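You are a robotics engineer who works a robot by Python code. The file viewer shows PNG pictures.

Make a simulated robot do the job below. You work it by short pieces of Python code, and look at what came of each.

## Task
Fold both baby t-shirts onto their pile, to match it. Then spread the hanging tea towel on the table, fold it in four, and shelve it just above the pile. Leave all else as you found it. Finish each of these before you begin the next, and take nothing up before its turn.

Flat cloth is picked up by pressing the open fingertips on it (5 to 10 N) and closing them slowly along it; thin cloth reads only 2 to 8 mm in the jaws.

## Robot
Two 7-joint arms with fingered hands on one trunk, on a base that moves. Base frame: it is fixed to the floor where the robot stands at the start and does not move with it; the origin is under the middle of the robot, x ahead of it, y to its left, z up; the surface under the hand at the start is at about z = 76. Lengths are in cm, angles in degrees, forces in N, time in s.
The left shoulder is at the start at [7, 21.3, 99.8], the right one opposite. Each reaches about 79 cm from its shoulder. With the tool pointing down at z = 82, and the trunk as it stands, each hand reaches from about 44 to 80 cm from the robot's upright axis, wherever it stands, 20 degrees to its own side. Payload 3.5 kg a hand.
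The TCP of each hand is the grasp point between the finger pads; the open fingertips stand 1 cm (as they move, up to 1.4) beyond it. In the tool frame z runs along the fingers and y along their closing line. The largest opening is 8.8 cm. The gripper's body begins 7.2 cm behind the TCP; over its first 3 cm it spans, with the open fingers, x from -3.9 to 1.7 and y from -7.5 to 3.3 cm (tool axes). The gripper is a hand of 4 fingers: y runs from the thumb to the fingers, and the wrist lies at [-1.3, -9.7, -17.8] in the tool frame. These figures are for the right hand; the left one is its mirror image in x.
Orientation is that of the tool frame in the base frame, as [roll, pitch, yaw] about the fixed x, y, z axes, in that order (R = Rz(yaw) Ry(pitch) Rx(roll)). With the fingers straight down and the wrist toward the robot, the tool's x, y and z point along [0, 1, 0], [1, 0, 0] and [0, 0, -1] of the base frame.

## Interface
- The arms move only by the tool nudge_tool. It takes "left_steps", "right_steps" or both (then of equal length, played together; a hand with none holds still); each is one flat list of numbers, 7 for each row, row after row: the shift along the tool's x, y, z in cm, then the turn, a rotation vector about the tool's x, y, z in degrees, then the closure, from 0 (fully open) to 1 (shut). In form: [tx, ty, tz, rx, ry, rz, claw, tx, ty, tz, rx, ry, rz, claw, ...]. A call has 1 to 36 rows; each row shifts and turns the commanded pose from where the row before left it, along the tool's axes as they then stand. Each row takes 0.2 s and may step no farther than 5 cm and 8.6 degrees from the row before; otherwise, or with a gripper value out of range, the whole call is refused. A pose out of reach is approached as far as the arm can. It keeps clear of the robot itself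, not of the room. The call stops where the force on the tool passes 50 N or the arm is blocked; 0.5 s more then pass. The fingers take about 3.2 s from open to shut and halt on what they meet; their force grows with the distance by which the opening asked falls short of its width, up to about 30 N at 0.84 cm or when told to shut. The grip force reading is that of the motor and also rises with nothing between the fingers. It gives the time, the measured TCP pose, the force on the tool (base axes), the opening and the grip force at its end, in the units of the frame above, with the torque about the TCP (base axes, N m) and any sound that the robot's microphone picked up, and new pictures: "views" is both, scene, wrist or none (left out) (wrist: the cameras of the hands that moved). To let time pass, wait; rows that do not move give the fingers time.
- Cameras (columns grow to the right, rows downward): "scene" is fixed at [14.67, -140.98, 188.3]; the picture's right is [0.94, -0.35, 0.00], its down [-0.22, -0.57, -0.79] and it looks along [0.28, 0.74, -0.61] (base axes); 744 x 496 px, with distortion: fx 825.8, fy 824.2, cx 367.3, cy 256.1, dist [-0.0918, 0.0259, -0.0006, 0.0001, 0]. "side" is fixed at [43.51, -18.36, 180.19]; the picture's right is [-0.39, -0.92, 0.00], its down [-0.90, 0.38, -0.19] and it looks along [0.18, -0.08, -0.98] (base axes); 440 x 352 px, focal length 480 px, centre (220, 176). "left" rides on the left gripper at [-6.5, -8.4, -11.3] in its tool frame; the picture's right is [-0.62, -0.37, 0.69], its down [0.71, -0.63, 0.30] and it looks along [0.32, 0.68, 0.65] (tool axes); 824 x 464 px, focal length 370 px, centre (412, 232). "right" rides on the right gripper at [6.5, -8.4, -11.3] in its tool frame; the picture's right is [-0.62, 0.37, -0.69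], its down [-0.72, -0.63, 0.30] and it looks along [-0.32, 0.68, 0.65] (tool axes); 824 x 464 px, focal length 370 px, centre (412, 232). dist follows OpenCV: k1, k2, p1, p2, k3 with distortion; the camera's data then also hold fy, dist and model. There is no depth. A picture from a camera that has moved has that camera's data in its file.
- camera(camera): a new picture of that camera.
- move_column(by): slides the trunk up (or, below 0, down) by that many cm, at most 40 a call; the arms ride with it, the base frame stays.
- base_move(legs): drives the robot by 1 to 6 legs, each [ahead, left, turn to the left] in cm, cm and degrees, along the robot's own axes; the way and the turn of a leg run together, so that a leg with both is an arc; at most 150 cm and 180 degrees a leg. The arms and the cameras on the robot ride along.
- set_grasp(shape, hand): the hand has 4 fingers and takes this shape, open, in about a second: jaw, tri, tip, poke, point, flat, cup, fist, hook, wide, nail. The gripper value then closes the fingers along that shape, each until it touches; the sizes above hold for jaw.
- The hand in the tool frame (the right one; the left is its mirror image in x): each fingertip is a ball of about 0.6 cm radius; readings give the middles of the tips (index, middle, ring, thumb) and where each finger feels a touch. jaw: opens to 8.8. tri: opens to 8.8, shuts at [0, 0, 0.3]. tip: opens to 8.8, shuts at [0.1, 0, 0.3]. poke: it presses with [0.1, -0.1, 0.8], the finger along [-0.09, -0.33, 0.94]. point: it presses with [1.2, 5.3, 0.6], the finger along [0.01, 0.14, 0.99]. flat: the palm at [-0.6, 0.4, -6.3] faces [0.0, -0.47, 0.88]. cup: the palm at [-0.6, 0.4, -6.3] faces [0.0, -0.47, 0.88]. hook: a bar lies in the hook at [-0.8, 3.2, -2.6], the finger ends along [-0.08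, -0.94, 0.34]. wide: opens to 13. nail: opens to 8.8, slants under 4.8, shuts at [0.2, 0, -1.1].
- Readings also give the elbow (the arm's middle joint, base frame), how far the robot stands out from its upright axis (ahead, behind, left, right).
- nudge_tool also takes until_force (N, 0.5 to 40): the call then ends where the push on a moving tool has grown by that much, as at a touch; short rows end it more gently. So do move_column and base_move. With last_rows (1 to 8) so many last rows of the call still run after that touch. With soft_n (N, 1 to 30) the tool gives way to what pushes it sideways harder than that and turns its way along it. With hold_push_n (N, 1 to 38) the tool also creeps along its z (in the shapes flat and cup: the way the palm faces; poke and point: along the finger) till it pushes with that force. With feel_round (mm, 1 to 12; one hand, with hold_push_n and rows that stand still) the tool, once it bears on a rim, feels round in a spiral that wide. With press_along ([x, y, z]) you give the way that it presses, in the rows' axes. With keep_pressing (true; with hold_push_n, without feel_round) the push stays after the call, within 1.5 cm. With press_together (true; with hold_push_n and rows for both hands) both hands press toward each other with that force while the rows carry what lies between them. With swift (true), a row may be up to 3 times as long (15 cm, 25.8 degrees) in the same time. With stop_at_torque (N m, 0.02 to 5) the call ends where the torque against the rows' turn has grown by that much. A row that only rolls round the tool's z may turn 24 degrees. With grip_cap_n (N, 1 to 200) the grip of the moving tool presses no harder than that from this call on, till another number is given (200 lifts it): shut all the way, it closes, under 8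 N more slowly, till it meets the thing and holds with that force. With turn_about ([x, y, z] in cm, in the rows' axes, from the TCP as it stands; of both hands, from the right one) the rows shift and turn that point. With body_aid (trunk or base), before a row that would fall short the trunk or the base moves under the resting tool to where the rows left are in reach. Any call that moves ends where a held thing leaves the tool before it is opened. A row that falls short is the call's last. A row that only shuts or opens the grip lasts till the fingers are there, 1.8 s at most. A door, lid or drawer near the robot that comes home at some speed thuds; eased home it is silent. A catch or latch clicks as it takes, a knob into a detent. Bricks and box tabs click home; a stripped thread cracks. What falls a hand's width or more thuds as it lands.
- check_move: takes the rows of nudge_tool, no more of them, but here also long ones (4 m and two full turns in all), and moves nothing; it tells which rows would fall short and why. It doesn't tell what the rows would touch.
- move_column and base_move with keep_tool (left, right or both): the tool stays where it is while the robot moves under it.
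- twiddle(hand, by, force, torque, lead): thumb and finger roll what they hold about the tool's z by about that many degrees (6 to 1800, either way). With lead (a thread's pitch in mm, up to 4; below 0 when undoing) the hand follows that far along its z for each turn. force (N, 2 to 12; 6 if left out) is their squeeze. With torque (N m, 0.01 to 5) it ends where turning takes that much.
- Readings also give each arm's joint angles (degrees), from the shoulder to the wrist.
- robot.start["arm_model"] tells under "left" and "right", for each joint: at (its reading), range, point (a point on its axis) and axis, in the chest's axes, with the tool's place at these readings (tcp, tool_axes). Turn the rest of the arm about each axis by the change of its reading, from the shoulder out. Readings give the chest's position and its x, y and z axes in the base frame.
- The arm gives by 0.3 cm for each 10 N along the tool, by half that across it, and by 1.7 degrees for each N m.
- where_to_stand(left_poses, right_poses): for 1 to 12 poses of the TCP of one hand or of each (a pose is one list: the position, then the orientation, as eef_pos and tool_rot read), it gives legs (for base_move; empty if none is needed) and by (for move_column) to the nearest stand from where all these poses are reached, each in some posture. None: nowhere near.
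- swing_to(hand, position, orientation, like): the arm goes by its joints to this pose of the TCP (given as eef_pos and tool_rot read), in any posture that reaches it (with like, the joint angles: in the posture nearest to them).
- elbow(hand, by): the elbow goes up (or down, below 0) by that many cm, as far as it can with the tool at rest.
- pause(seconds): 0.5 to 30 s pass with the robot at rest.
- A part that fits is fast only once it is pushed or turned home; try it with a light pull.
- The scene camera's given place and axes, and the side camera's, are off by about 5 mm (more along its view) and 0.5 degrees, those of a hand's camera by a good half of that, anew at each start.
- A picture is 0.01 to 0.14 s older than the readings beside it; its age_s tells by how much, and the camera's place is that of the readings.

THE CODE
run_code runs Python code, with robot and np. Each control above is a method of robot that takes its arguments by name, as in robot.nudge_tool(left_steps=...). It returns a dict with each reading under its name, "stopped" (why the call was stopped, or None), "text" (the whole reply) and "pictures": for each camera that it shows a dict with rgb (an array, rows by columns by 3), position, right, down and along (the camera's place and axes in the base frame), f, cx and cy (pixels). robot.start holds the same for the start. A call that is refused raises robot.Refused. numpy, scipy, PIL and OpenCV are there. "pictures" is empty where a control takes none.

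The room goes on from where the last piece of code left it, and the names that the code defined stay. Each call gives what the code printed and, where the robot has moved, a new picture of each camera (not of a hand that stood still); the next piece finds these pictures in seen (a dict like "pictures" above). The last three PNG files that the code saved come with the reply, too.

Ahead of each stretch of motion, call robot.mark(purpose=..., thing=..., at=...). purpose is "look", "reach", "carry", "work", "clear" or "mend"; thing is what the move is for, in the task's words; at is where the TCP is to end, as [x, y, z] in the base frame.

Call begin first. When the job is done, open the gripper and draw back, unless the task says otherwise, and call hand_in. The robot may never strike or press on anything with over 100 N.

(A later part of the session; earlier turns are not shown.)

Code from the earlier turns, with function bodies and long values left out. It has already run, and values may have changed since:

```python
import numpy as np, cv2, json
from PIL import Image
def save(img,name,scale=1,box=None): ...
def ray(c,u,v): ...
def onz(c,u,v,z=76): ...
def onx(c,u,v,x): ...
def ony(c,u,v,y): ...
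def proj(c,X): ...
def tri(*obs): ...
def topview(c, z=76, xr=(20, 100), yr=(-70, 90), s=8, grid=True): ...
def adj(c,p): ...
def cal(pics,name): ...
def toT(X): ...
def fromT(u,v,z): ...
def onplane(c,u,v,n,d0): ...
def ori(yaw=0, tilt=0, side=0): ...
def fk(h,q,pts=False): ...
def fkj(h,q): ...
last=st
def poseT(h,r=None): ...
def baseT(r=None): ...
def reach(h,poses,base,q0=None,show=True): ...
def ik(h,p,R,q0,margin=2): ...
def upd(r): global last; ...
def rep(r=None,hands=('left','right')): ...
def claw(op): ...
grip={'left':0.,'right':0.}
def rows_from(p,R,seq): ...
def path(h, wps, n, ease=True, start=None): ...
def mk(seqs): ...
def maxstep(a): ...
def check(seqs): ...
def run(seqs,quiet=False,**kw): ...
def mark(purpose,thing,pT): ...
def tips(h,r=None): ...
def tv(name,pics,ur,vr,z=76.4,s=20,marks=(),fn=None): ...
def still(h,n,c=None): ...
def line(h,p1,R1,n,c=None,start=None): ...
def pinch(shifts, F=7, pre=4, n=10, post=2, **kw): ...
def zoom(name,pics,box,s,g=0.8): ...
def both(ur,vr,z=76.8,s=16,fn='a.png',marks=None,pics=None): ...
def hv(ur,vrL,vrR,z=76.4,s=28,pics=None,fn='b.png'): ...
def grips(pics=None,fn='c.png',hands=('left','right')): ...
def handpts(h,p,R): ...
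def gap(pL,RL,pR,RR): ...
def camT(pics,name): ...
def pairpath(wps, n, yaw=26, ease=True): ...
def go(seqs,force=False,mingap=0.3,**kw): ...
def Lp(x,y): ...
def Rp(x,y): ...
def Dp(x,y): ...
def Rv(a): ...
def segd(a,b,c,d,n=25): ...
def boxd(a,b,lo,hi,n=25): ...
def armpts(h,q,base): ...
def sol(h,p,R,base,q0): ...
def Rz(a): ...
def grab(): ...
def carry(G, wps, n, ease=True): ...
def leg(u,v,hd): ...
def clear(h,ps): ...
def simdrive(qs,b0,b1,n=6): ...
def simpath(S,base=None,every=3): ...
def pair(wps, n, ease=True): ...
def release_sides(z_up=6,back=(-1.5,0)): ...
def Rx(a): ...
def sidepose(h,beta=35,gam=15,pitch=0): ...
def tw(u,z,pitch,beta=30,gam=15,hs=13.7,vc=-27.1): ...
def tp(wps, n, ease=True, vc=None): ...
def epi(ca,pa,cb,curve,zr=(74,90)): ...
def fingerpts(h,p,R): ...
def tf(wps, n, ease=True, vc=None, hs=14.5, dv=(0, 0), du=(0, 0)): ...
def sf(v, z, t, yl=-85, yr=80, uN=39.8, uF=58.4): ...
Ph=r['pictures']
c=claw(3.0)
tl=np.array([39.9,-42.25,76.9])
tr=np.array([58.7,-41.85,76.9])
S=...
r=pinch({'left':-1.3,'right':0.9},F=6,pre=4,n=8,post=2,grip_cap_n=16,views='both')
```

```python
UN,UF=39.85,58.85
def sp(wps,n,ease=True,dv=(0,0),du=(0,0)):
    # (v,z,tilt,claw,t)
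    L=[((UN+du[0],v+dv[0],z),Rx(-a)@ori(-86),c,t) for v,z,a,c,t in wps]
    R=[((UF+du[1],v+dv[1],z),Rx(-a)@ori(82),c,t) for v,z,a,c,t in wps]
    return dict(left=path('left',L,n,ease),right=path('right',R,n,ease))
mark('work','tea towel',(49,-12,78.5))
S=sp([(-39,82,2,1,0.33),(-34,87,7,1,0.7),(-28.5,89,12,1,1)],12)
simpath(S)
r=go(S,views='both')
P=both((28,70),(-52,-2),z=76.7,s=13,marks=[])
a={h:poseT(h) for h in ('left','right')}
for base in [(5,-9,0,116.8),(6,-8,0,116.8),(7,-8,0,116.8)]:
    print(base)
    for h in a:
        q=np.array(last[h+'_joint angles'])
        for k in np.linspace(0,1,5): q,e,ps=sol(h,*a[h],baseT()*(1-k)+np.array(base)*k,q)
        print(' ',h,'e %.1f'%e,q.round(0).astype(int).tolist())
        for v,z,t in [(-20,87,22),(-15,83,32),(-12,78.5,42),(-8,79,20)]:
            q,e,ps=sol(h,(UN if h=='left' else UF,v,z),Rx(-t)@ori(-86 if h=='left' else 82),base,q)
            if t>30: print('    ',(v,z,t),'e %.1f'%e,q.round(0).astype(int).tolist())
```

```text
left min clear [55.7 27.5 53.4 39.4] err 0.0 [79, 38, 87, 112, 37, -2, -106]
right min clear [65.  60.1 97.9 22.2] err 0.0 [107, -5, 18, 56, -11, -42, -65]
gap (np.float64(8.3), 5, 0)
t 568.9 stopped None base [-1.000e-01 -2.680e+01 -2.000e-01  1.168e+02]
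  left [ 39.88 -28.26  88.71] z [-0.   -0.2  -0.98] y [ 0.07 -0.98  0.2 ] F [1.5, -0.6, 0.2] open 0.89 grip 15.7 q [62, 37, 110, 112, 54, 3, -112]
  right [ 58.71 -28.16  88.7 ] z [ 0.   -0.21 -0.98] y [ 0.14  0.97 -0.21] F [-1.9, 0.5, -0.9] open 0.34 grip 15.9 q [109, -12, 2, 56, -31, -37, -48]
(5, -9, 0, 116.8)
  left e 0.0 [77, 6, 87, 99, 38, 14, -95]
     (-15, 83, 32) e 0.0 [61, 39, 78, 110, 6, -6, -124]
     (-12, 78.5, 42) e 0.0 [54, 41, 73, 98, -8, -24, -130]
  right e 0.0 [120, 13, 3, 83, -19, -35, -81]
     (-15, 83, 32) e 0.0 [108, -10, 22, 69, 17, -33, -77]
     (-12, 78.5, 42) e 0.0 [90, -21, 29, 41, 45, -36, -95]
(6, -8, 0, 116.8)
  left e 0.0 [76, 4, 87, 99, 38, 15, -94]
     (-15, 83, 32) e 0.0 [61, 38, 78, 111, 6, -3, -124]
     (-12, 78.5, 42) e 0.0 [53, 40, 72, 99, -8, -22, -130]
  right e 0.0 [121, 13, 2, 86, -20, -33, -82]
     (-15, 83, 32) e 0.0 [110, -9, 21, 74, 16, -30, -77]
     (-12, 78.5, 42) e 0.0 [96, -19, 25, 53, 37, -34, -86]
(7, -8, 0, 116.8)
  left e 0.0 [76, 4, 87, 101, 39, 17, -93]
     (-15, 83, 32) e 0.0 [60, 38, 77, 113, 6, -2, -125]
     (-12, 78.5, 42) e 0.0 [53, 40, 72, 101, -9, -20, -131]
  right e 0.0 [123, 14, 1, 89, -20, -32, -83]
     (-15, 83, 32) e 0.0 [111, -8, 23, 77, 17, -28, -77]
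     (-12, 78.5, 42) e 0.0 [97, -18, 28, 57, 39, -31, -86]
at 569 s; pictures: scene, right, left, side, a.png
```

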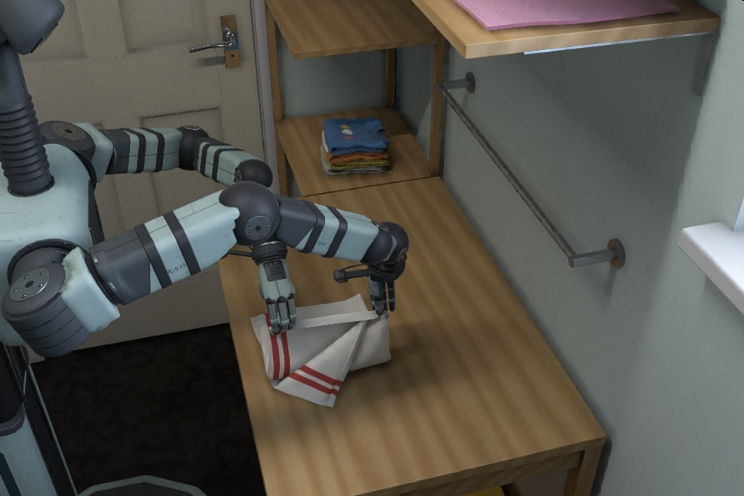

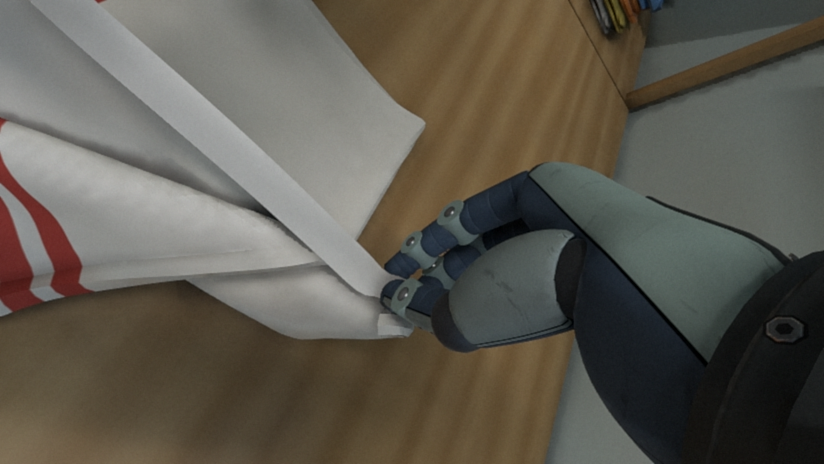

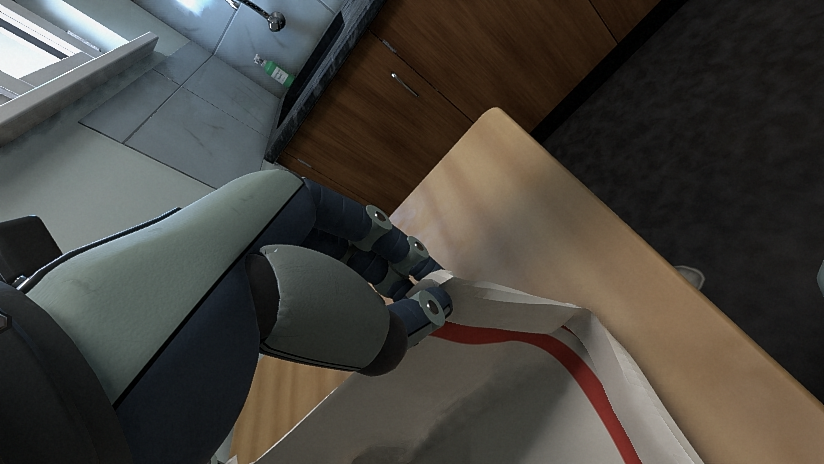

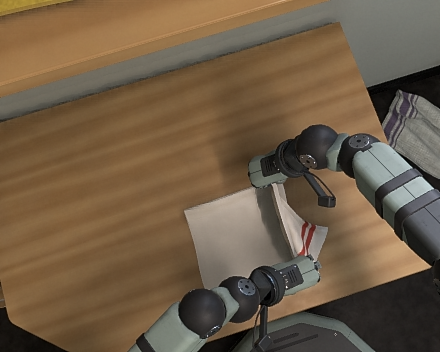

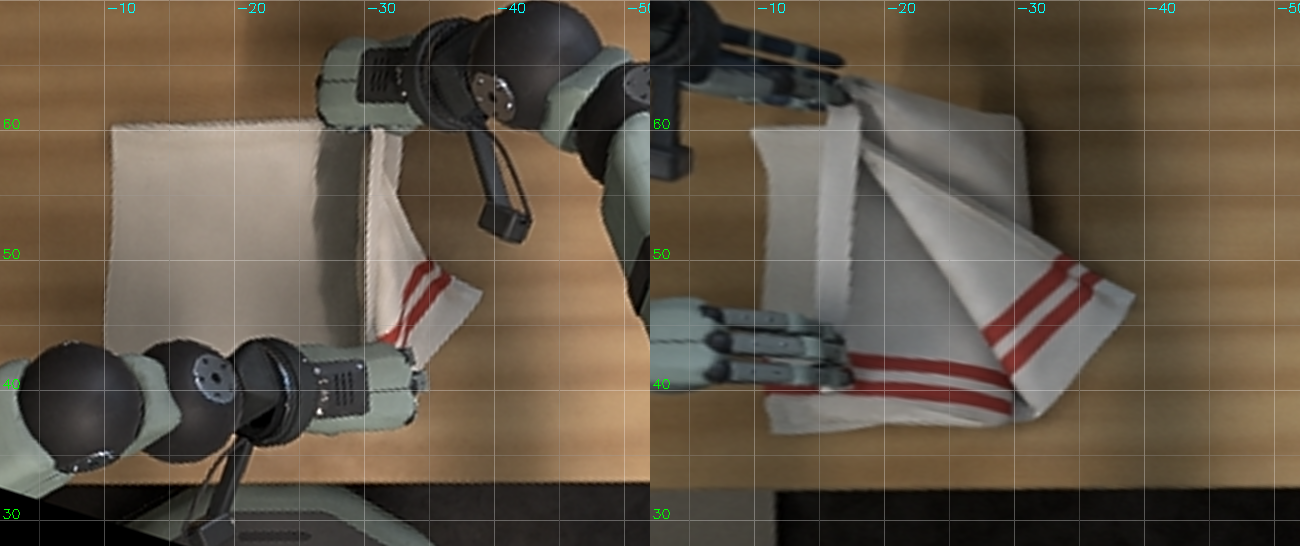

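```python
a={h:poseT(h) for h in ('left','right')}
for base in [(6,-12,0,116.8),(8,-13,0,116.8),(9,-12,0,116.8),(10,-14,0,116.8)]:
    print(base)
    for h in a:
        q=np.array(last[h+'_joint angles'])
        for k in np.linspace(0,1,5): q,e,ps=sol(h,*a[h],baseT()*(1-k)+np.array(base)*k,q)
        for v,z,t in [(-20,87,22),(-15,83,32),(-12.5,78.8,40)]:
            q,e,ps=sol(h,(UN if h=='left' else UF,v,z),Rx(-t)@ori(-86 if h=='left' else 82),base,q)
        print('  ',h,'land e %.1f'%e,q.round(0).astype(int).tolist())
        if h=='left':
            for p,R in [((45,-22,85),ori(-60)),((52,-32,77),ori(-55)),((45,-21,88),ori(-55,15)),((39,-12,79),ori(-55,38))]:
                q,e,ps=sol(h,p,R,base,q); print('      ',p,'e %.1f'%e,q.round(0).astype(int).tolist(),ps[5].round(0))
```

```text
(6, -12, 0, 116.8)
   left land e 0.0 [54, 46, 73, 102, -5, -23, -131]
       (45, -22, 85) e 0.0 [83, 12, 79, 107, 46, 28, -67] [ 41. -13. 103.]
       (52, -32, 77) e 0.0 [71, -11, 77, 62, 36, 20, -83] [ 47. -23.  95.]
       (45, -21, 88) e 0.0 [78, 24, 80, 120, 29, 42, -78] [ 38.  -9. 103.]
       (39, -12, 79) e 0.0 [42, 47, 65, 119, -38, 12, -143] [29.  4. 87.]
   right land e 0.1 [89, -21, 38, 39, 52, -31, -101]
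(8, -13, 0, 116.8)
   left land e 0.0 [53, 49, 72, 106, -5, -22, -134]
       (45, -22, 85) e 0.0 [83, 14, 79, 112, 47, 31, -64] [ 41. -13. 103.]
       (52, -32, 77) e 0.0 [72, -8, 76, 70, 36, 24, -79] [ 47. -23.  95.]
       (45, -21, 88) e 0.0 [78, 26, 78, 125, 28, 45, -77] [ 38.  -9. 103.]
       (39, -12, 79) e 0.0 [40, 49, 64, 121, -41, 10, -147] [29.  4. 87.]
   right land e 0.0 [93, -21, 36, 50, 47, -30, -91]
(9, -12, 0, 116.8)
   left land e 0.0 [52, 48, 72, 108, -6, -20, -135]
       (45, -22, 85) e 0.0 [83, 12, 79, 112, 48, 32, -62] [ 41. -13. 103.]
       (52, -32, 77) e 0.0 [71, -9, 77, 70, 37, 26, -79] [ 47. -23.  95.]
       (45, -21, 88) e 0.0 [77, 23, 79, 125, 30, 48, -75] [ 38.  -9. 103.]
       (39, -12, 79) e 0.0 [38, 48, 64, 122, -42, 12, -149] [29.  4. 87.]
   right land e 0.0 [96, -19, 36, 58, 44, -27, -87]
(10, -14, 0, 116.8)
   left land e 0.0 [51, 52, 72, 109, -5, -22, -136]
       (45, -22, 85) e 0.0 [83, 15, 78, 117, 48, 34, -62] [ 41. -13. 103.]
       (52, -32, 77) e 0.0 [72, -5, 75, 77, 36, 28, -77] [ 47. -23.  95.]
       (45, -21, 88) e 0.0 [77, 27, 77, 129, 28, 49, -77] [ 38.  -9. 103.]
       (39, -12, 79) e 0.0 [38, 51, 62, 123, -43, 8, -150] [29.  4. 87.]
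   right land e 0.0 [95, -21, 39, 56, 48, -26, -88]
at 569 s; pictures: none, as the robot has not moved
```

```python
S=sp([(-25,88.6,16,1,1)],4,du=(0.15,-0.4))
r=go(S)
r=upd(robot.base_move(legs=[leg(8.5,-12,0)],keep_tool='both')); rep(r)
S=sp([(-19.5,85.5,26,1,0.5),(-15,80.8,35,1,1)],9,du=(0.05,-0.55))
simpath(S)
r=go(S,views='both')
P=both((28,70),(-45,2),z=76.9,s=14)
```

```text
gap (np.float64(7.9), 5, 0)
t 570.9 stopped None base [-1.000e-01 -2.680e+01 -2.000e-01  1.169e+02]
  left [ 39.98 -25.05  88.66] z [-0.   -0.28 -0.96] y [ 0.07 -0.96  0.28] F [0.3, -0.1, 0.6] open 0.89 grip 15.8 q [58, 45, 113, 113, 50, -3, -118]
  right [ 58.51 -25.31  88.57] z [-0.01 -0.27 -0.96] y [ 0.14  0.95 -0.27] F [-0.2, 0.1, -0.8] open 0.34 grip 15.9 q [107, -17, 3, 51, -27, -41, -45]
t 574.8 stopped None base [ 8.200e+00 -1.240e+01 -1.000e-01  1.168e+02]
  left [ 39.8  -25.2   88.59] z [ 0.   -0.28 -0.96] y [ 0.07 -0.96  0.28] F [-0.3, -0.1, -0.3] open 0.89 grip 15.8 q [56, 20, 106, 118, 49, 23, -105]
  right [ 58.36 -25.49  88.55] z [-0.01 -0.27 -0.96] y [ 0.14  0.95 -0.27] F [0.0, 0.3, -0.9] open 0.34 grip 16.5 q [125, -9, -10, 94, -37, -20, -64]
left min clear [43.2 19.1 35.  39.1] err 0.0 [50, 47, 84, 112, 7, -10, -133]
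right min clear [48.5 40.1 77.8 22.8] err 0.0 [102, -10, 39, 69, 39, -23, -87]
gap (np.float64(7.8), 5, 0)
t 577.8 stopped None base [ 8.200e+00 -1.240e+01 -1.000e-01  1.168e+02]
  left [ 39.91 -15.12  80.8 ] z [-0.01 -0.57 -0.82] y [ 0.07 -0.82  0.57] F [0.2, -0.1, 0.2] open 0.88 grip 16.3 q [33, 46, 107, 113, 23, -8, -140]
  right [ 58.37 -14.88  80.8 ] z [-0.   -0.57 -0.82] y [ 0.14  0.81 -0.57] F [-0.6, 0.3, -1.1] open 0.34 grip 16.4 q [110, -20, 17, 76, 11, -28, -65]
at 578 s; pictures: scene, right, left, side, a.png
```

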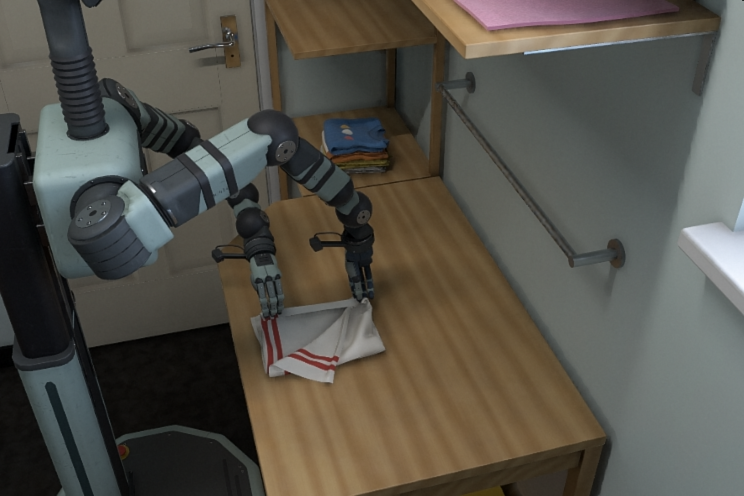

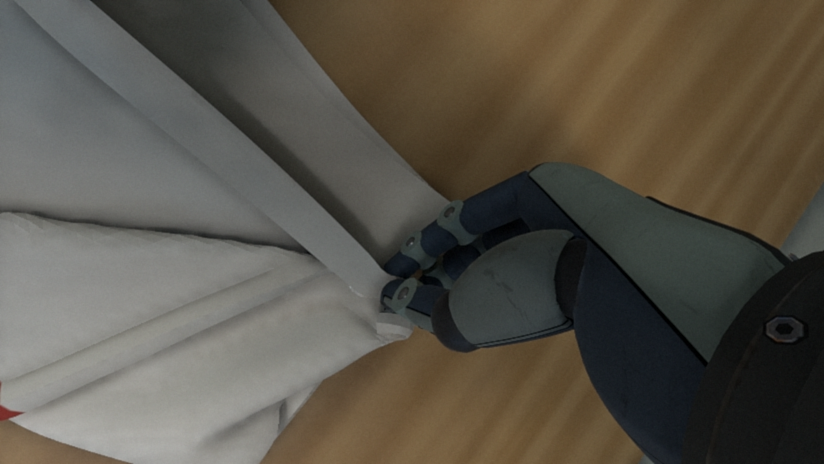

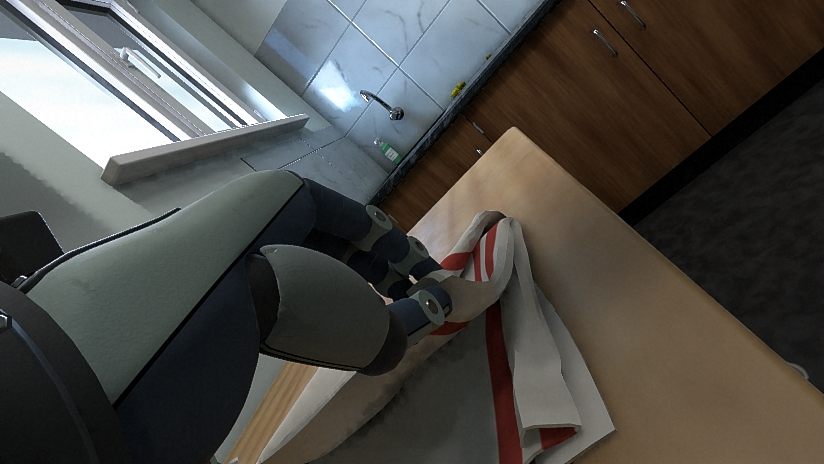

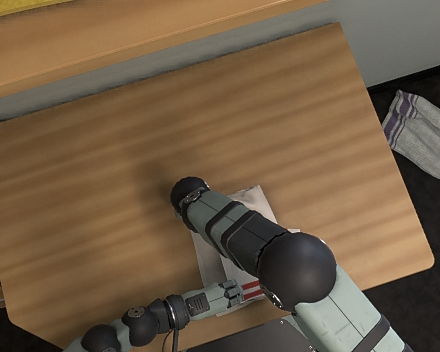

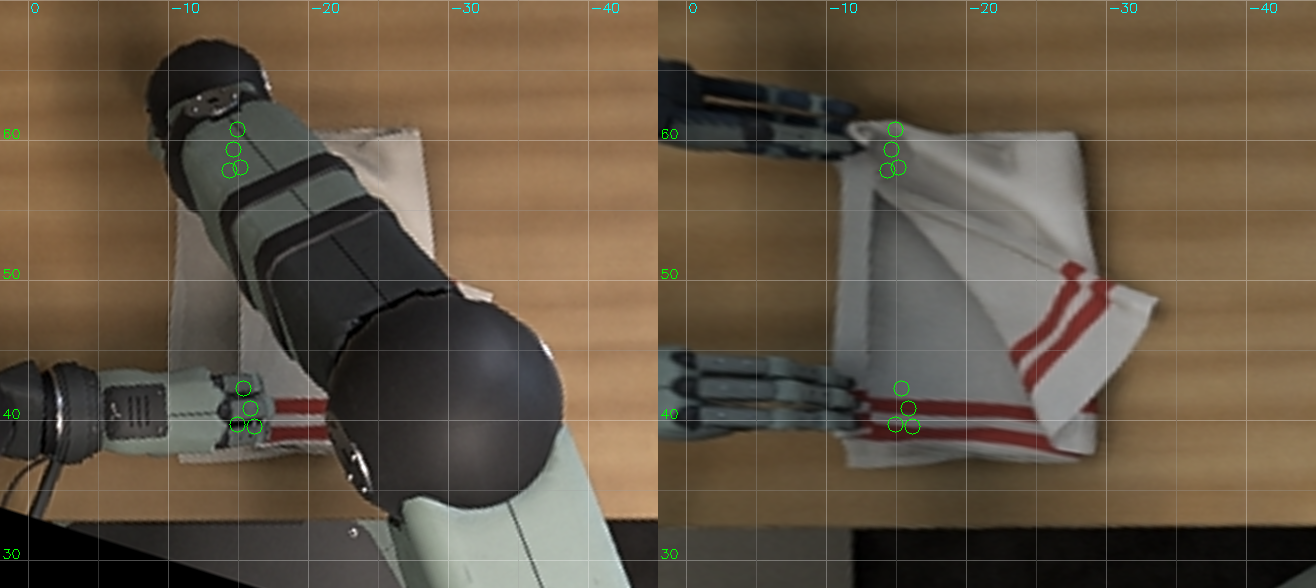

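```python
S=sp([(-13.2,79.5,39,1,3),(-11.9,78.8,40,1,6)],6,ease=False,du=(0.05,-0.55))
S['right']=[(p+[0,0,0.3*(i+1)/6],R,c) for i,(p,R,c) in enumerate(S['right'])]
check(S)
r=go(S,until_force=4,views='both')
P=both((28,70),(-45,2),z=76.9,s=14)
```

```text
{'left_steps': (np.float64(0.87), np.float64(1.41)), 'right_steps': (np.float64(0.76), np.float64(1.32))}
every row is in reach
left fingertips at the last pose, as now bent (base frame): [[38.1, -16.5, 79.3], [39.5, -16.3, 79.1], [40.9, -16.0, 79.0], [38.4, -15.3, 78.8]]
right fingertips at the last pose, as now bent (base frame): [[56.5, -16.8, 78.4], [57.9, -17.1, 78.7], [59.2, -17.5, 79.2], [56.7, -17.5, 79.2]]
gap (np.float64(7.9), 5, 0)
t 580.9 stopped None base [ 8.200e+00 -1.240e+01 -1.000e-01  1.169e+02]
  left [ 39.85 -11.92  78.78] z [ 0.   -0.64 -0.77] y [ 0.07 -0.76  0.64] F [-0.3, -0.4, 0.3] open 0.88 grip 16.5 q [30, 50, 106, 107, 18, -20, -145]
  right [ 58.35 -11.87  79.14] z [ 0.   -0.64 -0.77] y [ 0.14  0.76 -0.63] F [-0.5, 0.1, -0.9] open 0.34 grip 15.9 q [89, -15, 55, 51, 62, -15, -102]
at 581 s; pictures: scene, right, left, side, a.png
```

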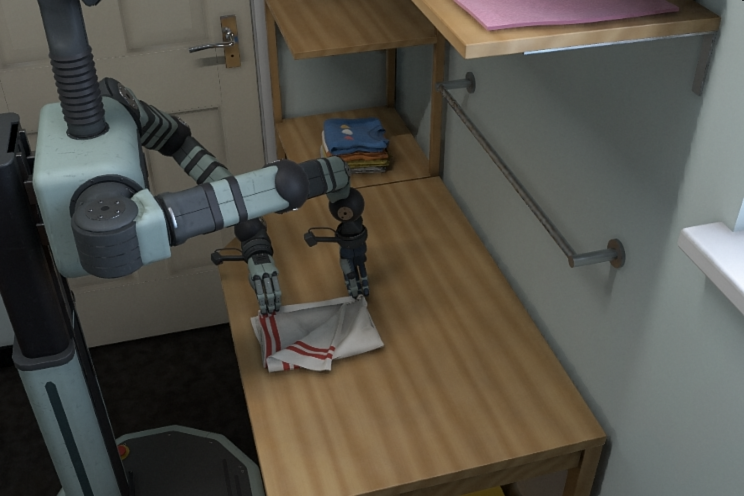

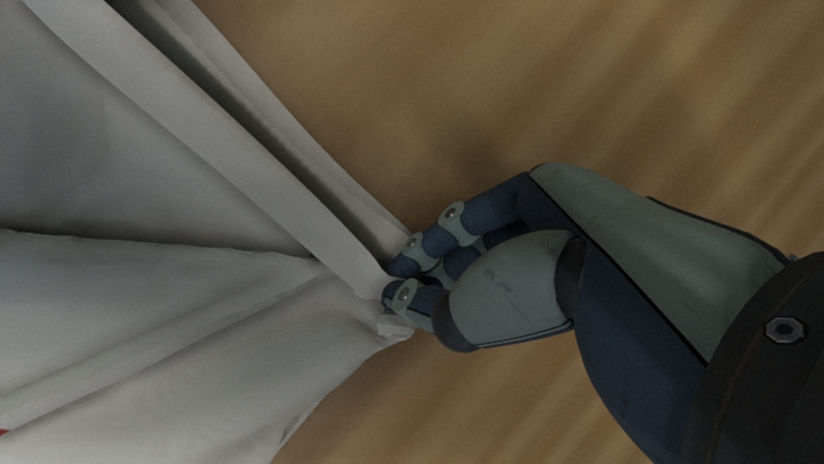

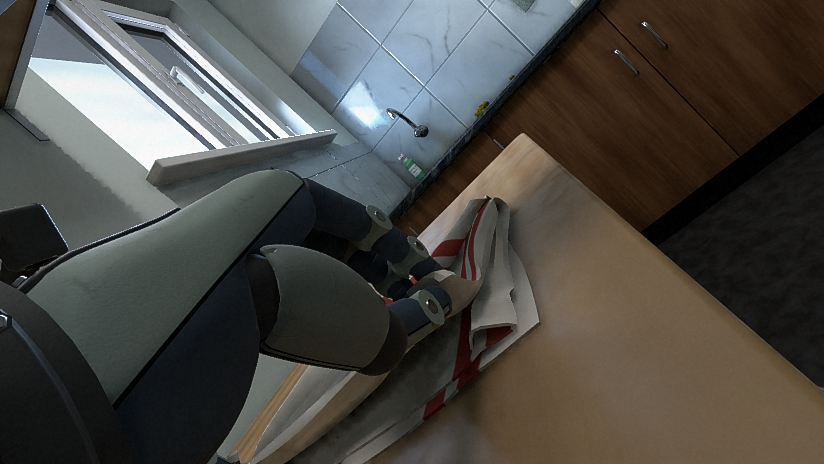

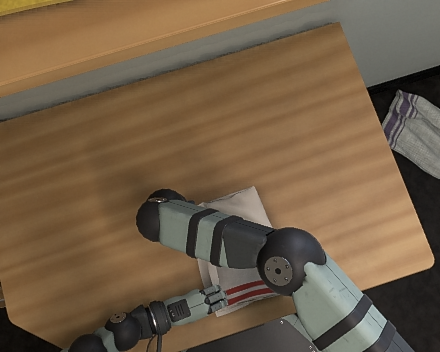

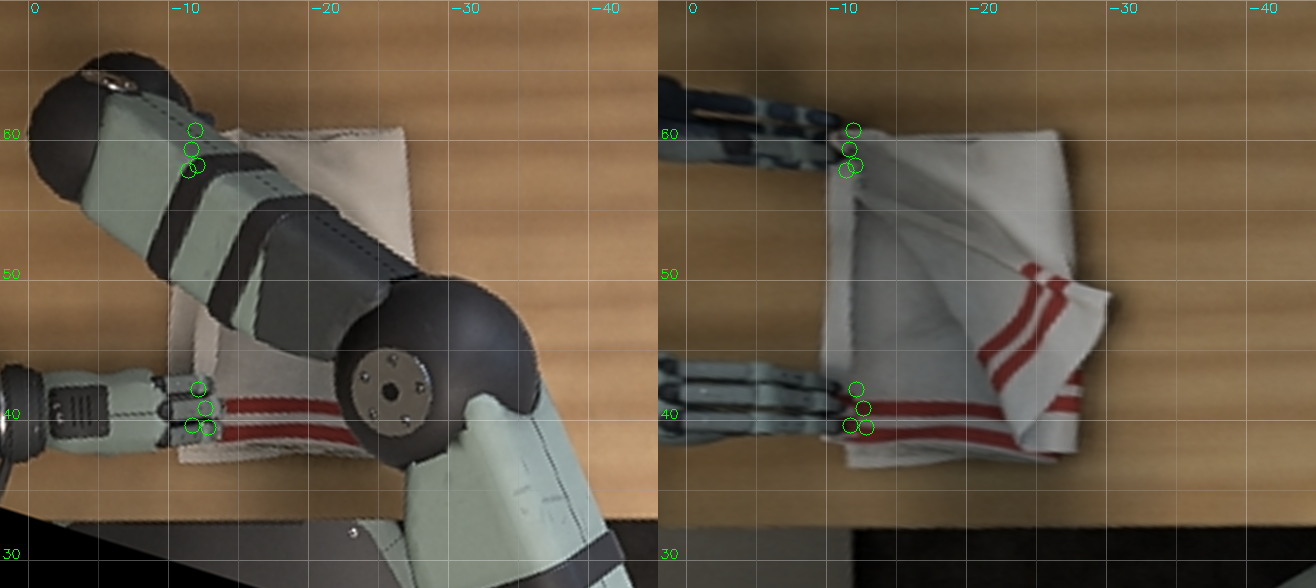

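```python
c=claw(3.2)
S=sp([(-11.3,78.9,33,claw(1.9),3),(-10.3,78.8,22,c,6),(-7.6,78.3,12,c,10)],10,ease=False,du=(0.05,-0.55))
S['right']=[(p+[0,0,0.35],R,c_) for (p,R,c_) in S['right']]
g0=dict(grip); grip['left']=grip['right']=c
L2=path('left',[((40.3,-7,82),Rx(-8)@ori(-84),c,3),((42,-10,87),ori(-72),c,8),((43,-12,88),ori(-65),c,16)],16,ease=False,start=S['left'][-1][:2])
R2=path('right',[((58.8,-7.3,82.5),Rx(-8)@ori(80),c,3),((63,-18,87),ori(62),c,8),((66,-36,88),ori(42),c,16)],16,ease=False,start=S['right'][-1][:2])
grip.update(g0)
S=dict(left=S['left']+L2,right=S['right']+R2)
check(S); simpath(S)
mark('clear','tea towel',(43,-12,88))
r=go(S,views='both')
P=both((30,68),(-40,-2),z=77.0,s=18)
```

```text
{'left_steps': (np.float64(1.47), np.float64(3.67)), 'right_steps': (np.float64(3.1), np.float64(3.94))}
every row is in reach
left fingertips at the last pose, as now bent (base frame): [[41.6, -17.0, 87.7], [42.8, -16.3, 87.8], [44.0, -15.5, 87.9], [41.4, -15.7, 88.1]]
right fingertips at the last pose, as now bent (base frame): [[62.5, -41.0, 87.7], [63.3, -42.3, 87.8], [63.9, -43.6, 88.0], [62.0, -42.0, 87.9]]
left min clear [40.6 12.4 32.8 39.2] err 0.0 [86, 35, 80, 130, 47, 25, -72]
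right min clear [46.  37.  74.8 19.7] err 0.0 [96, 49, 66, 83, 34, -10, -92]
gap (np.float64(7.9), 5, 0)
t 587.1 stopped None base [ 8.200e+00 -1.240e+01 -1.000e-01  1.166e+02]
  left [ 43.01 -11.91  88.06] z [-0. -0. -1.] y [ 0.42 -0.91  0.  ] F [-0.3, 0.0, 0.2] open 2.92 grip 0.1 q [66, 35, 106, 131, 68, 28, -74]
  right [ 65.95 -36.03  88.  ] z [ 0. -0. -1.] y [ 0.74  0.67 -0.  ] F [0.3, 0.1, -0.6] open 3.16 grip 0.0 q [93, 52, 74, 86, 39, -7, -95]
at 587 s; pictures: scene, right, left, side, a.png
```

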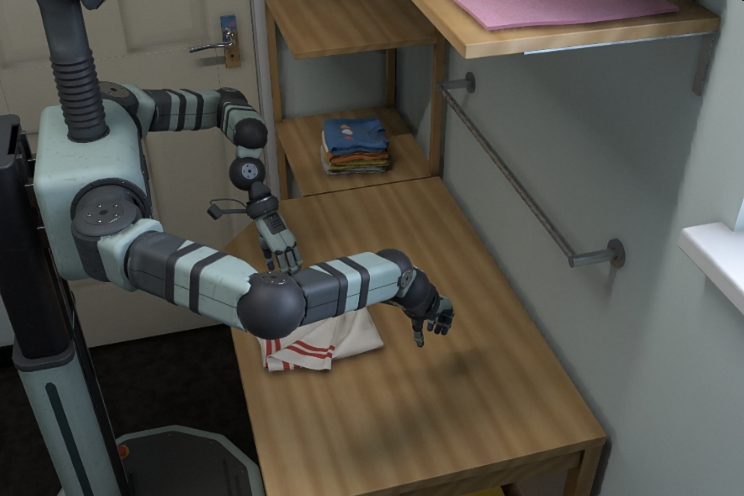

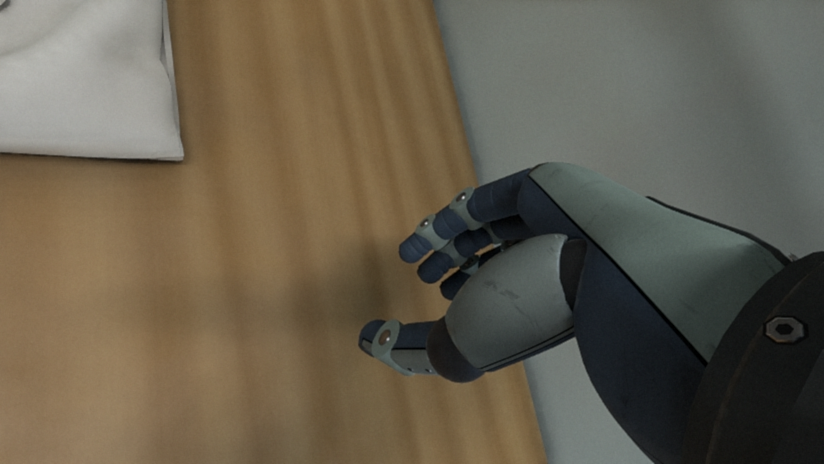

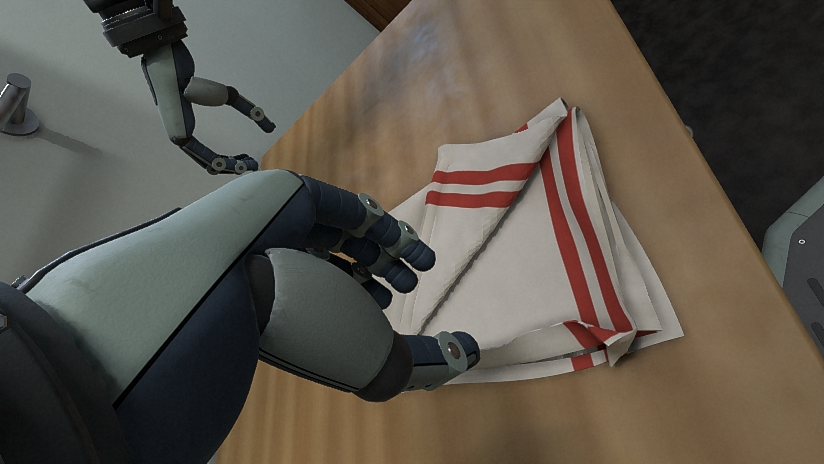

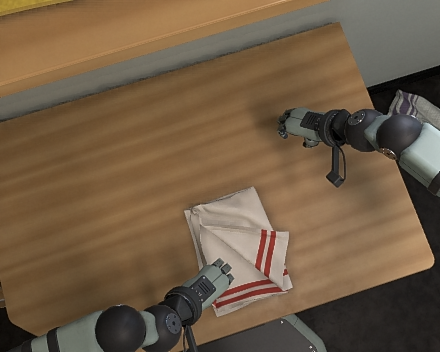

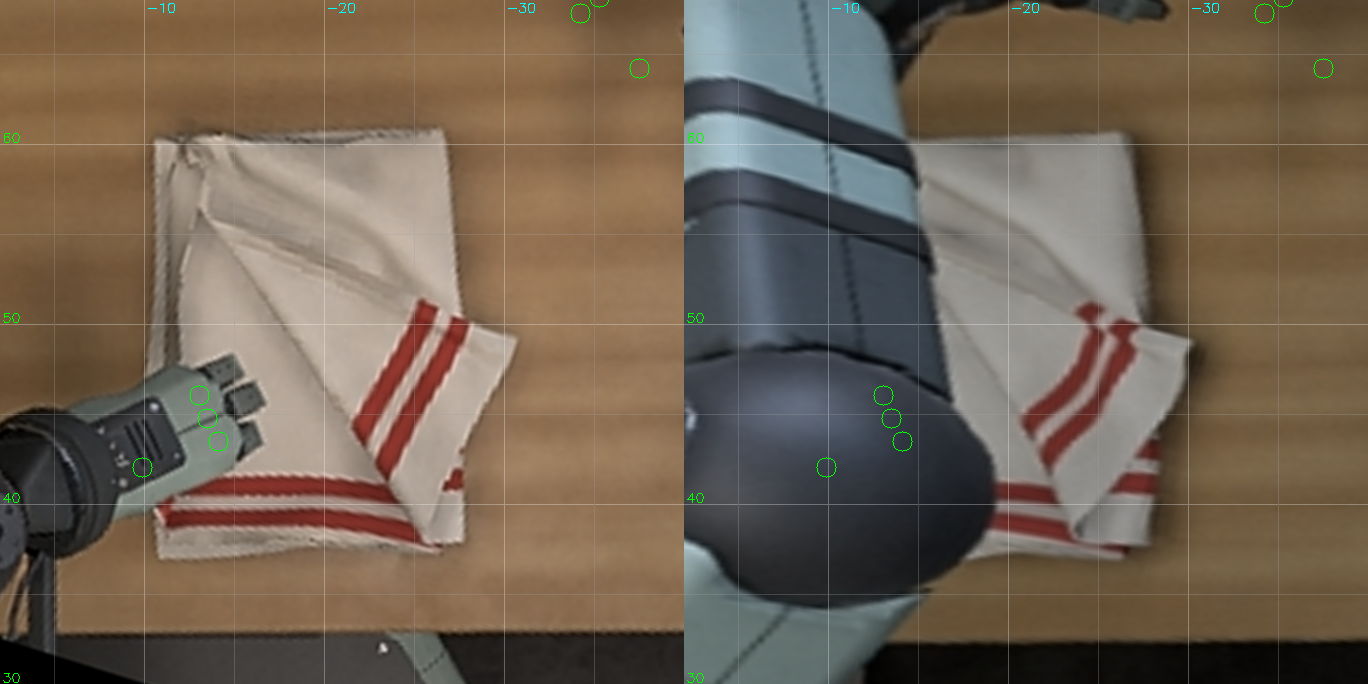

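```python
Ph=last['pictures']; cl=camT(Ph,'left'); cd=camT(P,'side'); cs=camT(P,'scene')
print(tri((cl,439,146),(cd,*proj(cd,[49.3,-30.7,77])[0]),(cs,*proj(cs,[49.05,-30.2,77])[0])))
c=claw(2.1)
S=dict(left=path('left',[((46.5,-23,84.5),ori(-66),c,0.6),((49,-30.2,81),ori(-67),c,1)],11))
check(S); simpath(S)
mark('mend','tea towel',(49,-30.2,77.1))
r=go(S,views='both')
Ph=r['pictures']
Image.fromarray(tv('left',Ph,(40,56),(-38,-22),77.3,45,list(tips('left')))).save('b.png')
print(tips('left').round(1))
```

```text
(array([ 49.1, -30.7,  77.6]), [0.17, 0.25, 0.11])
{'left_steps': (np.float64(2.32), np.float64(0.26))}
every row is in reach
left fingertips at the last pose, as now bent (base frame): [[46.3, -36.8, 80.7], [47.6, -36.4, 80.7], [49.0, -36.1, 81.0], [45.4, -32.5, 80.7]]
left min clear [43.5 14.  44.1 33.4] err 0.0 [74, -1, 83, 83, 43, 22, -86]
gap (np.float64(9.2), 5, 0)
t 589.8 stopped None base [ 8.200e+00 -1.240e+01 -1.000e-01  1.168e+02]
  left [ 49.14 -30.26  81.01] z [ 0.01  0.01 -1.  ] y [ 0.4  -0.92 -0.  ] F [-0.8, 0.0, 0.1] open 2.2 grip 0.0 q [63, 0, 97, 83, 51, 32, -96]
[[ 49.3 -32.   80.6]
 [ 50.6 -31.5  80.7]
 [ 51.9 -30.9  81.1]
 [ 48.5 -28.7  80.8]]
at 590 s; pictures: scene, left, side, b.png
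```

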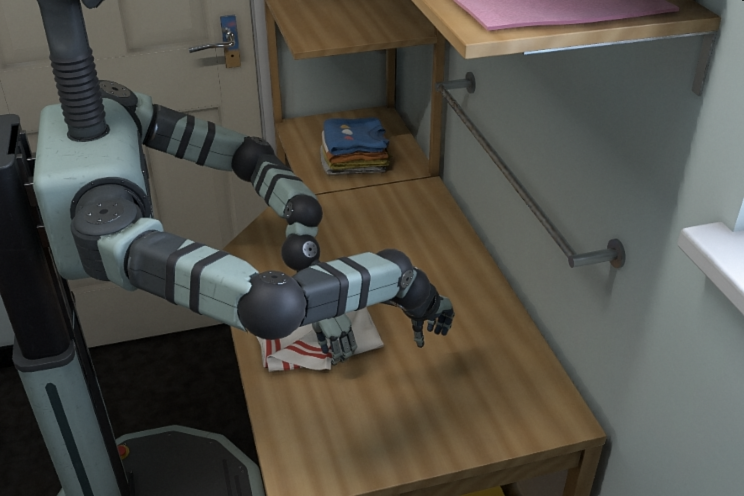

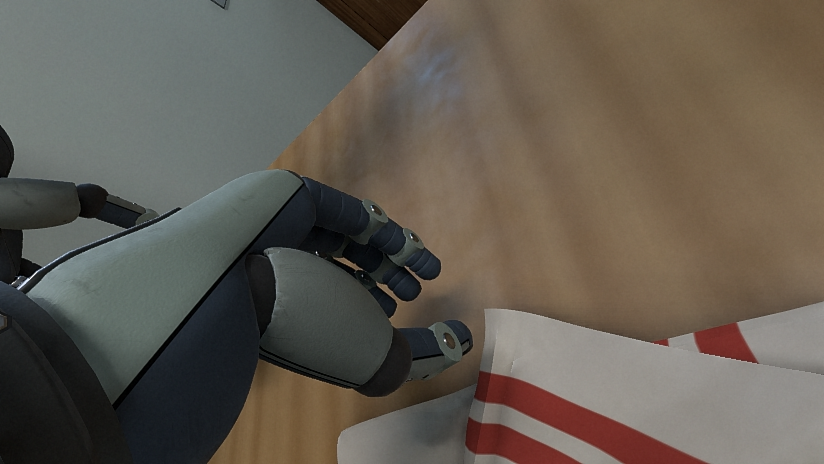

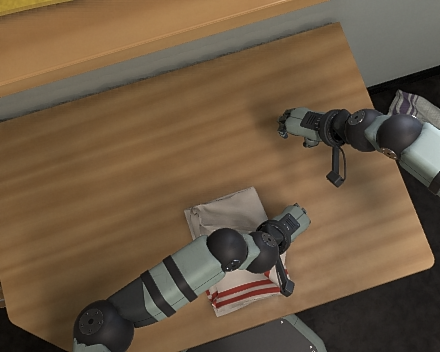

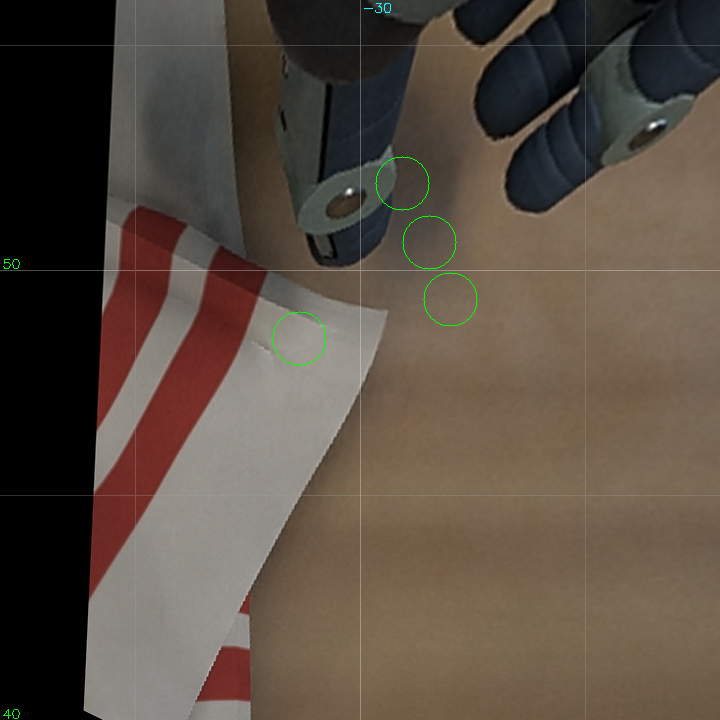

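```python
c=grip['left']; tl=np.array([48.5,-30.35,76.8])
S=dict(left=path('left',[(tl+[0,0,2],ori(-67),c,2),(tl,ori(-67),c,5)],5,ease=False))
r=go(S,until_force=3)
r=pinch({'left':-0.8},F=5,pre=3,n=7,post=2,grip_cap_n=14,views='both')
```

```text
gap (np.float64(10.1), 4, 0)
t 592.3 stopped stopped in row 5 (left hand): the force on the tool changed by as much as was asked; the commanded pose now lies on the row's line, as far along as the tool got base [ 8.200e+00 -1.240e+01 -1.000e-01  1.169e+02]
  left [ 48.46 -30.37  77.15] z [ 0. -0. -1.] y [ 0.4  -0.92  0.  ] F [-0.3, 0.1, 0.4] open 2.21 grip 0.2 q [59, 0, 93, 80, 44, 31, -102]
t 595.1 stopped None base [ 8.200e+00 -1.240e+01 -1.000e-01  1.169e+02]
  left [ 48.25 -29.65  76.95] z [ 0. -0. -1.] y [ 0.39 -0.92  0.01] F [0.7, -0.3, 4.6] open 0.36 grip 13.7 q [59, 1, 93, 82, 43, 31, -102]
at 595 s; pictures: scene, left, side
```

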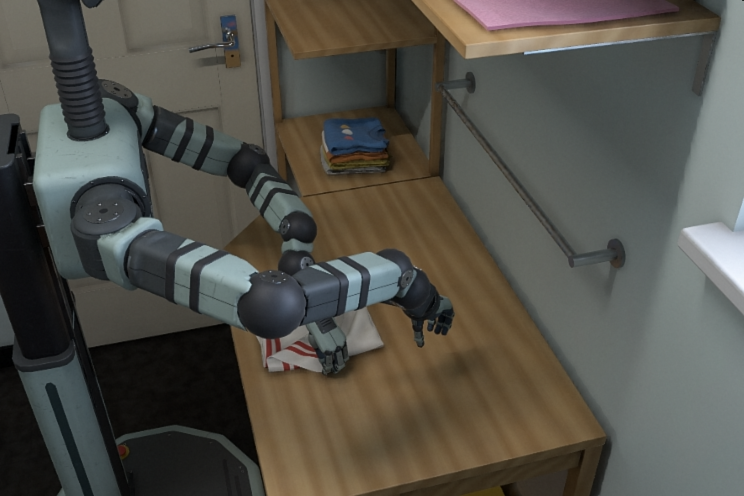

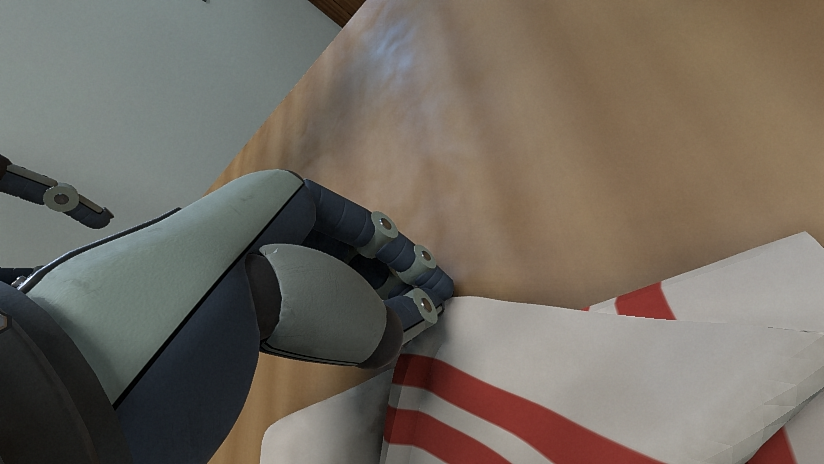

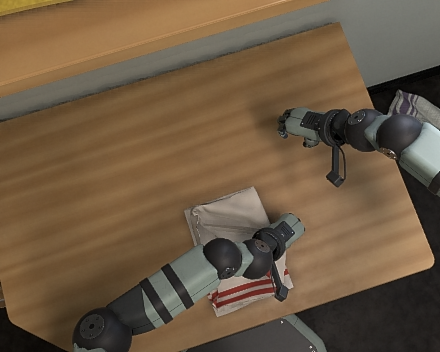

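```python
mark('mend','tea towel',(38,-12.8,79.5))
S=dict(left=path('left',[((47.9,-29,80.8),ori(-66,2),1,0.25),((45.8,-26,84.6),ori(-65,7),1,0.5),((42.8,-21.5,86),ori(-64,15),1,0.76),((40.3,-17.3,84.3),ori(-64,25),1,1)],14))
simpath(S)
r=go(S,views='both')
P=both((30,68),(-40,-2),z=77.0,s=18)
```

```text
left min clear [43.9 16.8 36.6 34.3] err 0.0 [52, 43, 80, 130, -3, 34, -126]
gap (np.float64(10.3), 5, 0)
t 596.0 stopped stopped in row 3 (left hand): the held thing left the tool; the commanded pose is now the measured one base [ 8.200e+00 -1.240e+01 -1.000e-01  1.169e+02]
  left [ 48.07 -29.36  78.85] z [ 0.01 -0.02 -1.  ] y [ 0.4  -0.92  0.02] F [-0.3, 0.1, 0.3] open 0.0 grip 3.6 q [60, 3, 94, 86, 45, 33, -98]
at 596 s; pictures: scene, left, side, a.png
```

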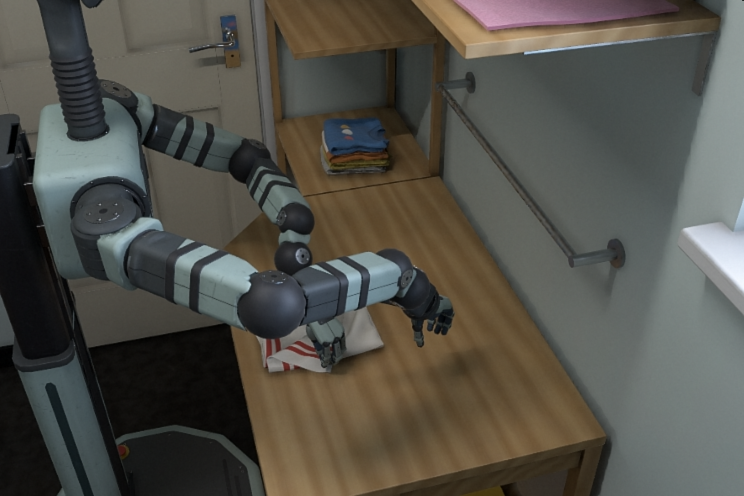

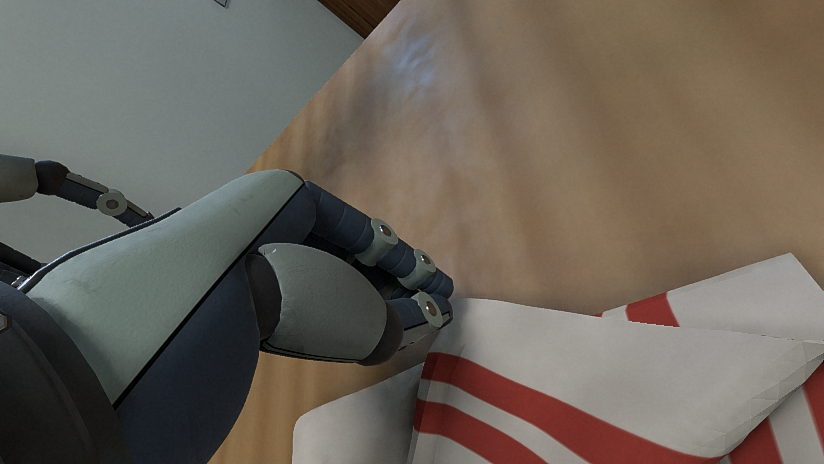

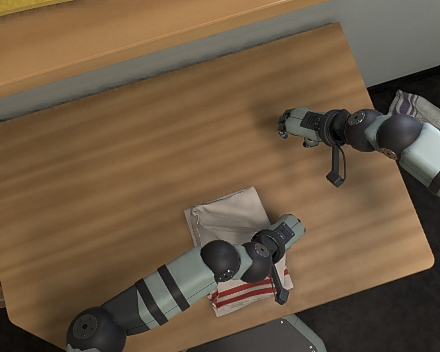

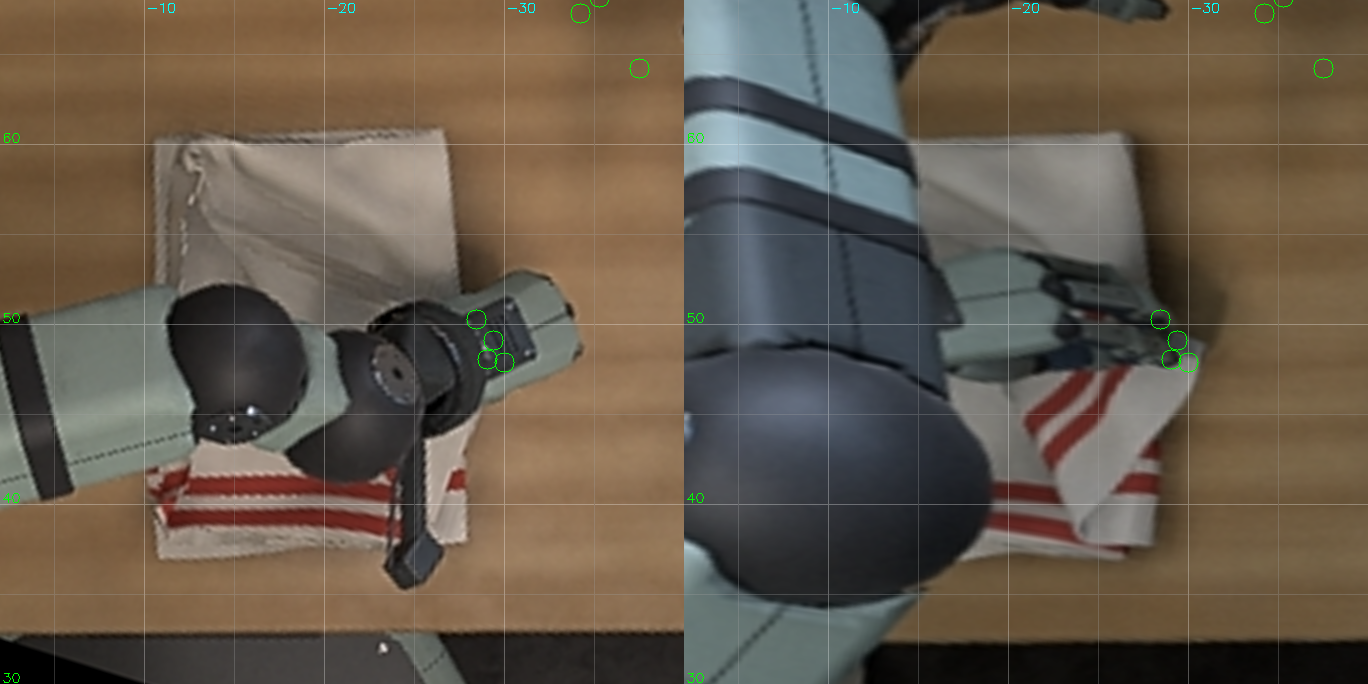

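```python
upd(robot.pause(seconds=0.5)) if False else None
rep()
c=claw(3.5); grip['left']=1.0
S=dict(left=path('left',[((48.5,-30,80),ori(-66,-8),claw(1.2),0.35),((49.2,-31.6,79.6),ori(-65,-28),c,1)],9))
check(S); simpath(S)
mark('mend','tea towel',(47.2,-27.2,80))
r=go(S,views='both')
Ph=r['pictures']
P=both((38,60),(-40,-18),z=77.0,s=28)
Image.fromarray(tv('left',Ph,(40,56),(-38,-22),77.0,45,list(tips('left')))).save('b.png')
print(tips('left').round(1))
```

```text
t 596.0 stopped stopped in row 3 (left hand): the held thing left the tool; the commanded pose is now the measured one base [ 8.200e+00 -1.240e+01 -1.000e-01  1.169e+02]
  left [ 48.07 -29.36  78.85] z [ 0.01 -0.02 -1.  ] y [ 0.4  -0.92  0.02] F [-0.3, 0.1, 0.3] open 0.0 grip 3.6 q [60, 3, 94, 86, 45, 33, -98]
  right [ 65.94 -36.06  88.02] z [ 0. -0. -1.] y [0.74 0.67 0.  ] F [0.1, -0.2, -0.9] open 3.16 grip 0.1 q [93, 52, 74, 86, 39, -7, -95]
{'left_steps': (np.float64(0.49), np.float64(4.27))}
left hand would fall short: row 8 (row 8: joint 2 at its end (1 is at the shoulder); short by 0.3 cm and 3.0 degrees; no clear posture reaches the last pose from here; it does with the base 0.0 cm ahead and -10.0 to the left; it does with the tool turned by [-7.0, -12.0, -5.0] degrees about the base axes; with body_aid the robot looks for a place from which the rows are in reach)
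left fingertips at the last pose, as now bent (base frame): [[45.7, -36.4, 79.0], [47.0, -36.0, 79.1], [48.3, -35.2, 79.6], [46.1, -35.6, 79.6]]
left min clear [49.  27.  57.8 30.3] err 2.8 [70, -21, 97, 49, 69, 23, -94]
gap (np.float64(1.2), 2, 0)
{'left_steps': (np.float64(0.49), np.float64(4.27))} left hand would fall short: row 8 (row 8: joint 2 at its end (1 is at the shoulder); short by 0.3 cm and 3.0 degrees; no clear posture reaches the last pose from here; it does with the base 0.0 cm ahead and -10.0 to the left; it does with the tool turned by [-7.0, -12.0, -5.0] degrees about the base axes; with body_aid the robot looks for a place from which the rows are in reach)
left fingertips at the last pose, as now bent (base frame): [[45.7, -36.4, 79.0], [47.0, -36.0, 79.1], [48.3, -35.2, 79.6], [46.1, -35.6, 79.6]]
Traceback (most recent call last):
  File "code189", line 8, in <module>
    r=go(S,views='both')
  File "code46", line 9, in go
    print(ms,t); raise RuntimeError('not run')
                 ^^^^^^^^^^^^^^^^^^^^^^^^^^^^^
RuntimeError: not run
at 596 s; pictures: scene, side
```

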